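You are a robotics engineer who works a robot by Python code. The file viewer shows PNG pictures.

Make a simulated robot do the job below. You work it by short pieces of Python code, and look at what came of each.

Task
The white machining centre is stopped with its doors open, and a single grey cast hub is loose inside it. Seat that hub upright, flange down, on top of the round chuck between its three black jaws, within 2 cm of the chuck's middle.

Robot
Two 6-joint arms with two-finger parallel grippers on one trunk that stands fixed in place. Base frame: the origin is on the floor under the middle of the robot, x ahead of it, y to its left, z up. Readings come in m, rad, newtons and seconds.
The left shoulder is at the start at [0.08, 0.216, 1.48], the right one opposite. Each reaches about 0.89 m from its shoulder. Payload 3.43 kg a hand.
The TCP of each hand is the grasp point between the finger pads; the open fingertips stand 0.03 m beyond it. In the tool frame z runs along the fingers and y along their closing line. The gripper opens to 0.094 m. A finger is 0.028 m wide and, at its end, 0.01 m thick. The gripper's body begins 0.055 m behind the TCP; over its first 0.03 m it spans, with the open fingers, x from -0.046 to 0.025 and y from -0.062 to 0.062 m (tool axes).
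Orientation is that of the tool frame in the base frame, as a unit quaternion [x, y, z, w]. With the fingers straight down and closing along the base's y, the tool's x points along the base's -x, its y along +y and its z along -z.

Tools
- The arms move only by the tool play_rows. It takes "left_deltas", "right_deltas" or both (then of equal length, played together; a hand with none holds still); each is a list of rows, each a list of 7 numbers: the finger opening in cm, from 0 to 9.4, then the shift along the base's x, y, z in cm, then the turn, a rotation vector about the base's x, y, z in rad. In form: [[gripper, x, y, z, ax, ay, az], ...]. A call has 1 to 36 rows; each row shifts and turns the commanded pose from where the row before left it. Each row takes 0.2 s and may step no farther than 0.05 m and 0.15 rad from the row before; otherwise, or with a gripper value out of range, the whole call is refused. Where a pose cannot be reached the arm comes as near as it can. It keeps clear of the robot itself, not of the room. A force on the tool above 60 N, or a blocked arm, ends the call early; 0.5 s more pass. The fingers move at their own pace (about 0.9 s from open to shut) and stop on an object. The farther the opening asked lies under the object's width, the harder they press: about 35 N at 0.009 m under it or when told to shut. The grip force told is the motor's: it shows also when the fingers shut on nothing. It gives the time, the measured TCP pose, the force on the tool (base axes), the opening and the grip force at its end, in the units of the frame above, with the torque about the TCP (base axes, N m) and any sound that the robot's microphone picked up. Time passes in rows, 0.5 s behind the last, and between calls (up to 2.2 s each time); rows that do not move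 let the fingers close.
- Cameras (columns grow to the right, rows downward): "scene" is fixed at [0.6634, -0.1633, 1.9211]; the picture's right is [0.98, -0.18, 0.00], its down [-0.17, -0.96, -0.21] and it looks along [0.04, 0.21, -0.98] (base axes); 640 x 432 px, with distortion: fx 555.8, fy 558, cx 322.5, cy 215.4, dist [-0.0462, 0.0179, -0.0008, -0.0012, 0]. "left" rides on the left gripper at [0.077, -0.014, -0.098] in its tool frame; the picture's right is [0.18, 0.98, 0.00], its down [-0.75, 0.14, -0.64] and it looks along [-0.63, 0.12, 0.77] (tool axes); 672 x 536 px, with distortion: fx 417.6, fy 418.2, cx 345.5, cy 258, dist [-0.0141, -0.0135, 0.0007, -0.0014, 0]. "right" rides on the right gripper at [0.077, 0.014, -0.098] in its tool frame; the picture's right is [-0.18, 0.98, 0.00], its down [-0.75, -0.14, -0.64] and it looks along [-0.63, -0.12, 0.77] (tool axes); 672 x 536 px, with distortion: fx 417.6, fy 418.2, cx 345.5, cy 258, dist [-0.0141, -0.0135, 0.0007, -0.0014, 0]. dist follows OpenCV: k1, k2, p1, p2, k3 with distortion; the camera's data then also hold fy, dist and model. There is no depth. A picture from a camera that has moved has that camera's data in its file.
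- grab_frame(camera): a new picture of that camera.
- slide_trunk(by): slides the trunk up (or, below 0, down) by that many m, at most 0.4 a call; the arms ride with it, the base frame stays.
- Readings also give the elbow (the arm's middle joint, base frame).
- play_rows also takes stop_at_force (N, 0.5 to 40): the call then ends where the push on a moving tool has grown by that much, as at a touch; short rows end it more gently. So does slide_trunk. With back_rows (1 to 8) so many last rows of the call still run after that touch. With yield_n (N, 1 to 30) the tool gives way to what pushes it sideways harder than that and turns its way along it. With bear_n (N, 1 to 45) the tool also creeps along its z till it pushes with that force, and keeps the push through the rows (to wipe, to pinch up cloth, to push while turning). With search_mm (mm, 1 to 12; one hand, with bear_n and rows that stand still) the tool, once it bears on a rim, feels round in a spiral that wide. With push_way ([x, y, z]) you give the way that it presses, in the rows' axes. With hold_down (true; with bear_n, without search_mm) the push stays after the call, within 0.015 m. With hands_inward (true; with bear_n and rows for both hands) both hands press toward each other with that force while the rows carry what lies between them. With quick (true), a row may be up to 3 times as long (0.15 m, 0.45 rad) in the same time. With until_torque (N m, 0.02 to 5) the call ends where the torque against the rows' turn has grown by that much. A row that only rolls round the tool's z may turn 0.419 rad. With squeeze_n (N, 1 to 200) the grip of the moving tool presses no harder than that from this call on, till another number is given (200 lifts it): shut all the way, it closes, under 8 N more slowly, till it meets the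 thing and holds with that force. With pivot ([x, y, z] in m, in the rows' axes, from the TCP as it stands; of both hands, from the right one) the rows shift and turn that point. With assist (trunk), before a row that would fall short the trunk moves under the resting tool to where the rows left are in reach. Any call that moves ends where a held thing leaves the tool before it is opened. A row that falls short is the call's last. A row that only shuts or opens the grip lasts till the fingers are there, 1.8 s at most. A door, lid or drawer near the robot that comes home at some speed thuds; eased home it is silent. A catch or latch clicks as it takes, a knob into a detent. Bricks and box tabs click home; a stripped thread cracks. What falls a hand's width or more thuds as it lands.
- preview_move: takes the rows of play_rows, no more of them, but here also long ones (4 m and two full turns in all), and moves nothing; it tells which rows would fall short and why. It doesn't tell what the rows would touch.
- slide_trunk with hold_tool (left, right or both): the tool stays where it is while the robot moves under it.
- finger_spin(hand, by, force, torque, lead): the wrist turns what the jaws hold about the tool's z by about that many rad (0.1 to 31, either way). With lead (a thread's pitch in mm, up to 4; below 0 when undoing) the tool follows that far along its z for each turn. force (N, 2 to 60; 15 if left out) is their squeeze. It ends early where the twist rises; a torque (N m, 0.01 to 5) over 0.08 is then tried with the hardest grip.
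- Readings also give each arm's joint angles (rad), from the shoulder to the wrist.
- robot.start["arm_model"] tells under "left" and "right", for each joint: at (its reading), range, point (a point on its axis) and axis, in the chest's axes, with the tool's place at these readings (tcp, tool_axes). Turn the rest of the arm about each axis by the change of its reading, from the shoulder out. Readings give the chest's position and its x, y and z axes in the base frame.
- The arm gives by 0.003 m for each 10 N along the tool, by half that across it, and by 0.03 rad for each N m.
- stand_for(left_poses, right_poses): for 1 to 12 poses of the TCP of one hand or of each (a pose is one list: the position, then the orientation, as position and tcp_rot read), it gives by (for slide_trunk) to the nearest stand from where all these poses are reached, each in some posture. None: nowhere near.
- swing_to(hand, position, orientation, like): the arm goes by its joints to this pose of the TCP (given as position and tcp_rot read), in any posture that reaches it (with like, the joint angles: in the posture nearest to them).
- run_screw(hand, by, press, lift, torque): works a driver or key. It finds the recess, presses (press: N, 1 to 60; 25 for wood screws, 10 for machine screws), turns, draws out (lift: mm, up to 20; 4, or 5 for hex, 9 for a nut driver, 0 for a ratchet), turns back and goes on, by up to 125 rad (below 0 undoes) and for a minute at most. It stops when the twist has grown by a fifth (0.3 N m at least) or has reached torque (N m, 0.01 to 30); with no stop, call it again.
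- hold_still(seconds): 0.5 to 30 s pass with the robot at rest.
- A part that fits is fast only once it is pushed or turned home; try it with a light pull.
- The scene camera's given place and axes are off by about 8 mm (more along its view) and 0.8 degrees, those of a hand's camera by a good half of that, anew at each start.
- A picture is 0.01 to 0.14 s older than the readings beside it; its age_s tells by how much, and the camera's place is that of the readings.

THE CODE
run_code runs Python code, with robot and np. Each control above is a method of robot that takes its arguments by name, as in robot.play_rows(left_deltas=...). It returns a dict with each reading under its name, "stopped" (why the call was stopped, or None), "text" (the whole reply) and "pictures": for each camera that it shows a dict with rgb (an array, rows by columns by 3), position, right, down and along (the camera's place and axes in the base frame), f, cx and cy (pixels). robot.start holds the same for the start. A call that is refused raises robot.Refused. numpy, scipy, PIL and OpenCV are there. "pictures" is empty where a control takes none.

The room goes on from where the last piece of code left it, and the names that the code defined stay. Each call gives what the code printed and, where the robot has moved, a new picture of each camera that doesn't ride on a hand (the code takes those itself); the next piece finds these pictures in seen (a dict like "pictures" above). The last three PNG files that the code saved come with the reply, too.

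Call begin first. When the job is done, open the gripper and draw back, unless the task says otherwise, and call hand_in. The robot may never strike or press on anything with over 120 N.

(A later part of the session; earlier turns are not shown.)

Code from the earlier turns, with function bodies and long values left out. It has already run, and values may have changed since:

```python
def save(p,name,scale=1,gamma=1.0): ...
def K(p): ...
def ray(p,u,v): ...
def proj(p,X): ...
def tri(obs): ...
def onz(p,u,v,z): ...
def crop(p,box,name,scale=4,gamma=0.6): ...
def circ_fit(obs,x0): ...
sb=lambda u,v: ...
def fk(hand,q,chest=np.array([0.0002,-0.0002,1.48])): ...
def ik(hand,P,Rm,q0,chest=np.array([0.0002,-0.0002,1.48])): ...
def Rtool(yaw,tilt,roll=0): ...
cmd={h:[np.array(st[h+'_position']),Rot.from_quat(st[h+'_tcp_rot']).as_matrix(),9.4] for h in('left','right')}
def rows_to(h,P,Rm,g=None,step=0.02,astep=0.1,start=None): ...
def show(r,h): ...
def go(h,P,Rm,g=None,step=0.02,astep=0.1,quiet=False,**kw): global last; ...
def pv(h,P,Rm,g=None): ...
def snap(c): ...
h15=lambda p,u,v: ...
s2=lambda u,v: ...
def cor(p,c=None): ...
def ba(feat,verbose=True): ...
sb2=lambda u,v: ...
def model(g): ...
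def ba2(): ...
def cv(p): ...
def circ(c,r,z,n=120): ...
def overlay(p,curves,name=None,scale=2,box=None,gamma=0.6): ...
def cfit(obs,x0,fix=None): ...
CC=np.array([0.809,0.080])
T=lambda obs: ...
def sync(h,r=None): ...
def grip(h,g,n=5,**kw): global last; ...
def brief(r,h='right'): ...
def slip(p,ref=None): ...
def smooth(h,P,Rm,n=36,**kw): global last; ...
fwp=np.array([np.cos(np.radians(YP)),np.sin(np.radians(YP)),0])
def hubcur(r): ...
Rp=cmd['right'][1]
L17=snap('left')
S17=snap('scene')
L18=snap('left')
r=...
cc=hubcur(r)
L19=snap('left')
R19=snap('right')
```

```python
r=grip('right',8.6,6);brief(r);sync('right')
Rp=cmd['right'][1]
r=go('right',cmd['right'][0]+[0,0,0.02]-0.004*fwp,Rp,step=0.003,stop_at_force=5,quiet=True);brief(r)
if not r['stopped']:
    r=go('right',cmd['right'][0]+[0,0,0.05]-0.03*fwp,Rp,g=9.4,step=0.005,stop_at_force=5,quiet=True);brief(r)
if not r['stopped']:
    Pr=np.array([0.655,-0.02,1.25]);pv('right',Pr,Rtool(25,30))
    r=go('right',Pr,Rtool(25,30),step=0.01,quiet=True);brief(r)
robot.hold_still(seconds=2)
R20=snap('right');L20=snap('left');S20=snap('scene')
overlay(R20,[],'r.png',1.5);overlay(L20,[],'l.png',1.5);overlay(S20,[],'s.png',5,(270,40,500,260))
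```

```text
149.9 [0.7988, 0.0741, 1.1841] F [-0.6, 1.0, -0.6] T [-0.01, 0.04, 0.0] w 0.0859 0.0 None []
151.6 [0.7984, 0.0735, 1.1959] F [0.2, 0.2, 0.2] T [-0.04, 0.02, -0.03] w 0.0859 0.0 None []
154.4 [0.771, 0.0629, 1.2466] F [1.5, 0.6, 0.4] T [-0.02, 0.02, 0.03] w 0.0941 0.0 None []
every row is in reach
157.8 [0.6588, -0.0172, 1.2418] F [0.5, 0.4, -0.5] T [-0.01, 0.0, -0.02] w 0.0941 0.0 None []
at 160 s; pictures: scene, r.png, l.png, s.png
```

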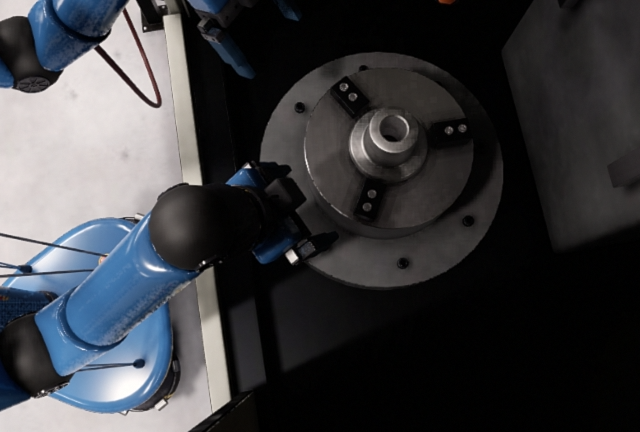

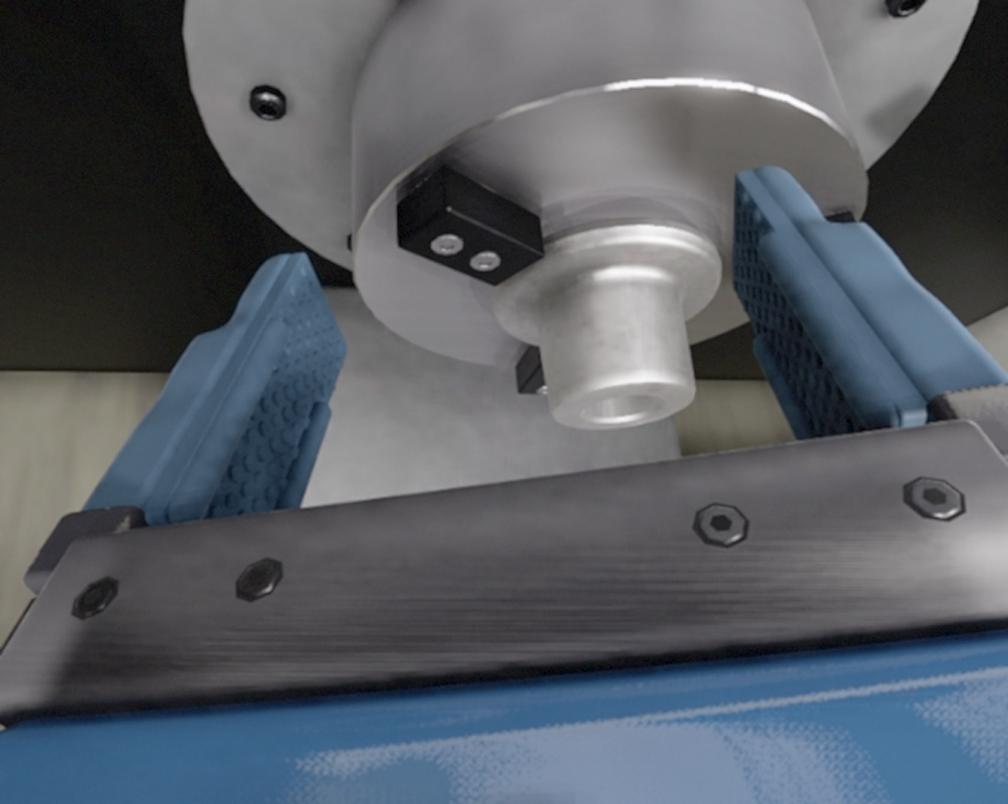

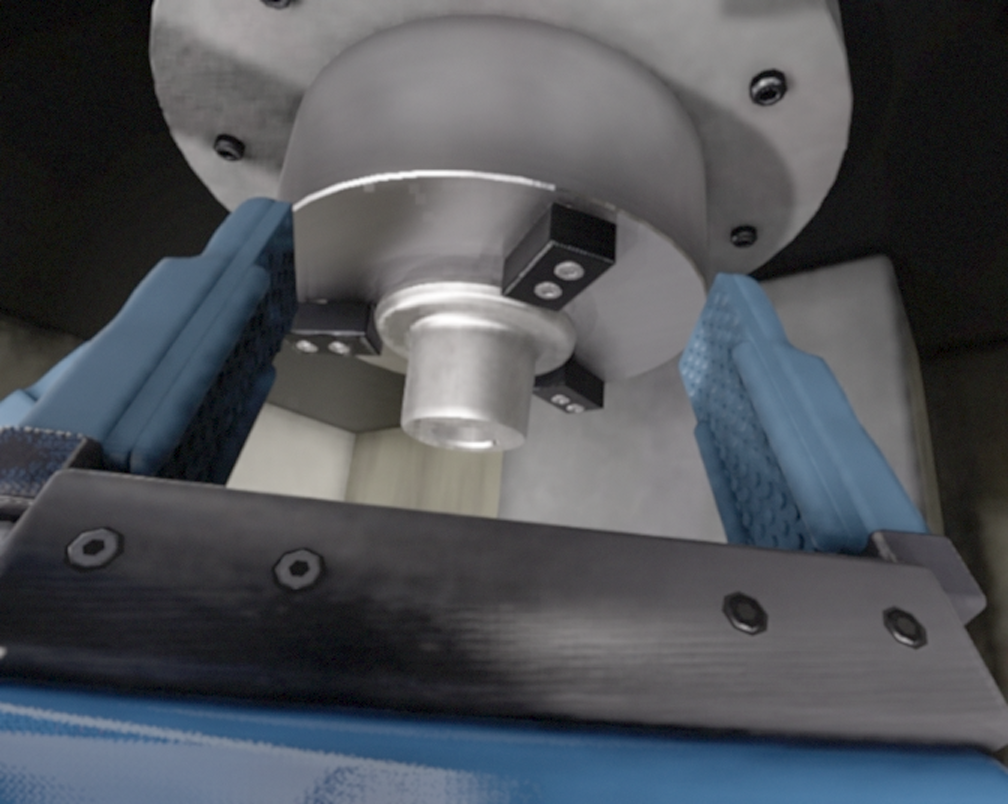

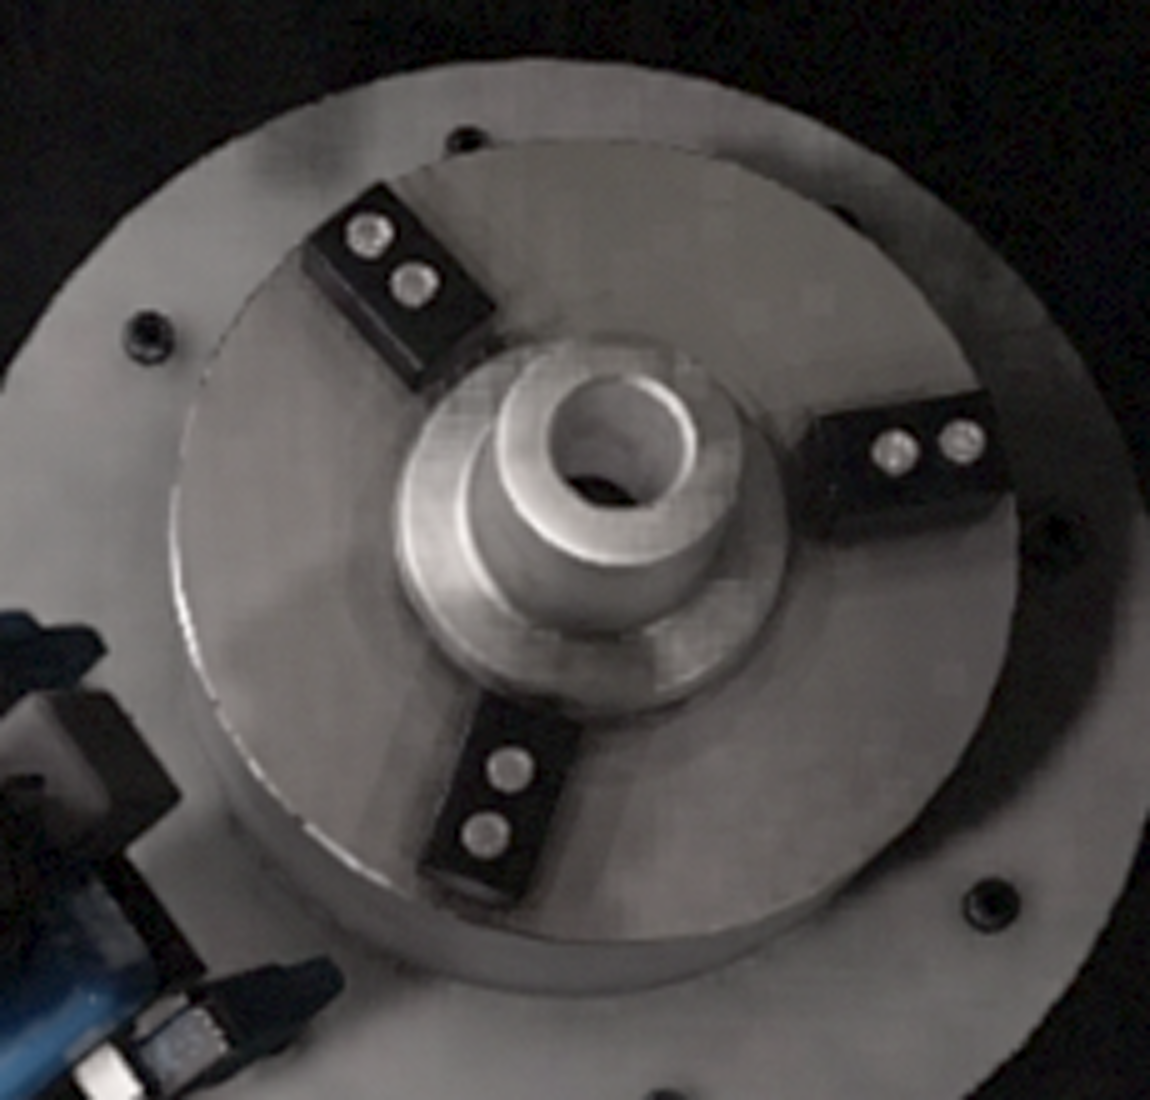

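```python
s5=lambda u,v:(S20,270+(u+.5)/5-.5,40+(v+.5)/5-.5)
X,e=T([s5(622,442),h15(R20,622,407),h15(L20,464,434)])
print('bore top',X,e,'offset mm',(X[:2]-CC)*1000,np.linalg.norm(X[:2]-CC)*1000)
F=onz(cv(S20),*s5(592,525)[1:],1.143);print('flange centre',F,(F[:2]-CC)*1000)
r=robot.hold_still(seconds=2);show(r,'right');show(r,'left')
```

```text
bore top [0.8064 0.0785 1.2021] [0.0010639309399667184, 0.0005846423314813293, 0.0007832393566517492] offset mm [-2.6072 -1.5269] 3.021420624654897
flange centre [0.8057 0.0767 1.143 ] [-3.2641 -3.2998]
stopped None t 161.8
   position [0.659, -0.017, 1.2419]
   tcp_rot [-0.211, 0.943, 0.055, 0.253]
   ft_force [-0.4, 0.0, -0.2]
   wrist_torque [-0.01, -0.01, -0.01]
   grip_width 0.0941
   grasp_force 0.1
   joint angles [-0.311, 0.684, 0.0, 1.665, 0.063, -1.827, -0.096]
   elbow [0.3235, -0.1367, 1.2188]
   ['trunk travel left (down, up): [-0.811, 0.029]', 'chest position: [0.0005, -0.0005, 1.4797]']
stopped None t 161.8
   position [0.6514, 0.2256, 1.2488]
   tcp_rot [0.368, 0.892, -0.098, 0.242]
   ft_force [-0.1, -0.1, 0.5]
   wrist_torque [-0.01, 0.02, 0.03]
   grip_width 0.094
   grasp_force 0.1
   joint angles [0.164, 0.684, 0.0, 1.689, 0.464, -2.0, -0.67]
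   elbow [0.3342, 0.2618, 1.2234]
   ['trunk travel left (down, up): [-0.811, 0.029]', 'chest position: [0.0005, -0.0005, 1.4797]']
at 162 s; pictures: scene
```

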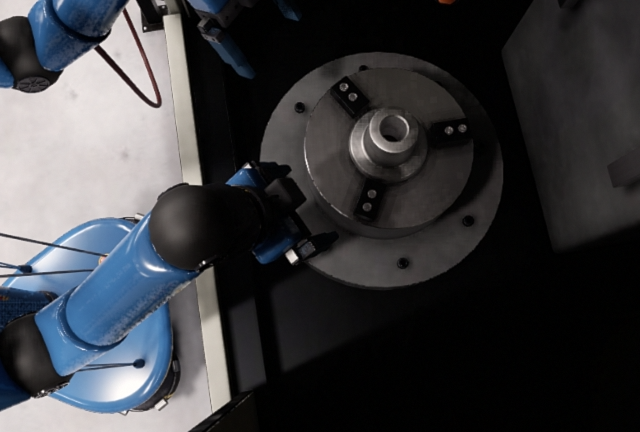

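Request:
hand_in()

```text
Handed in.
```

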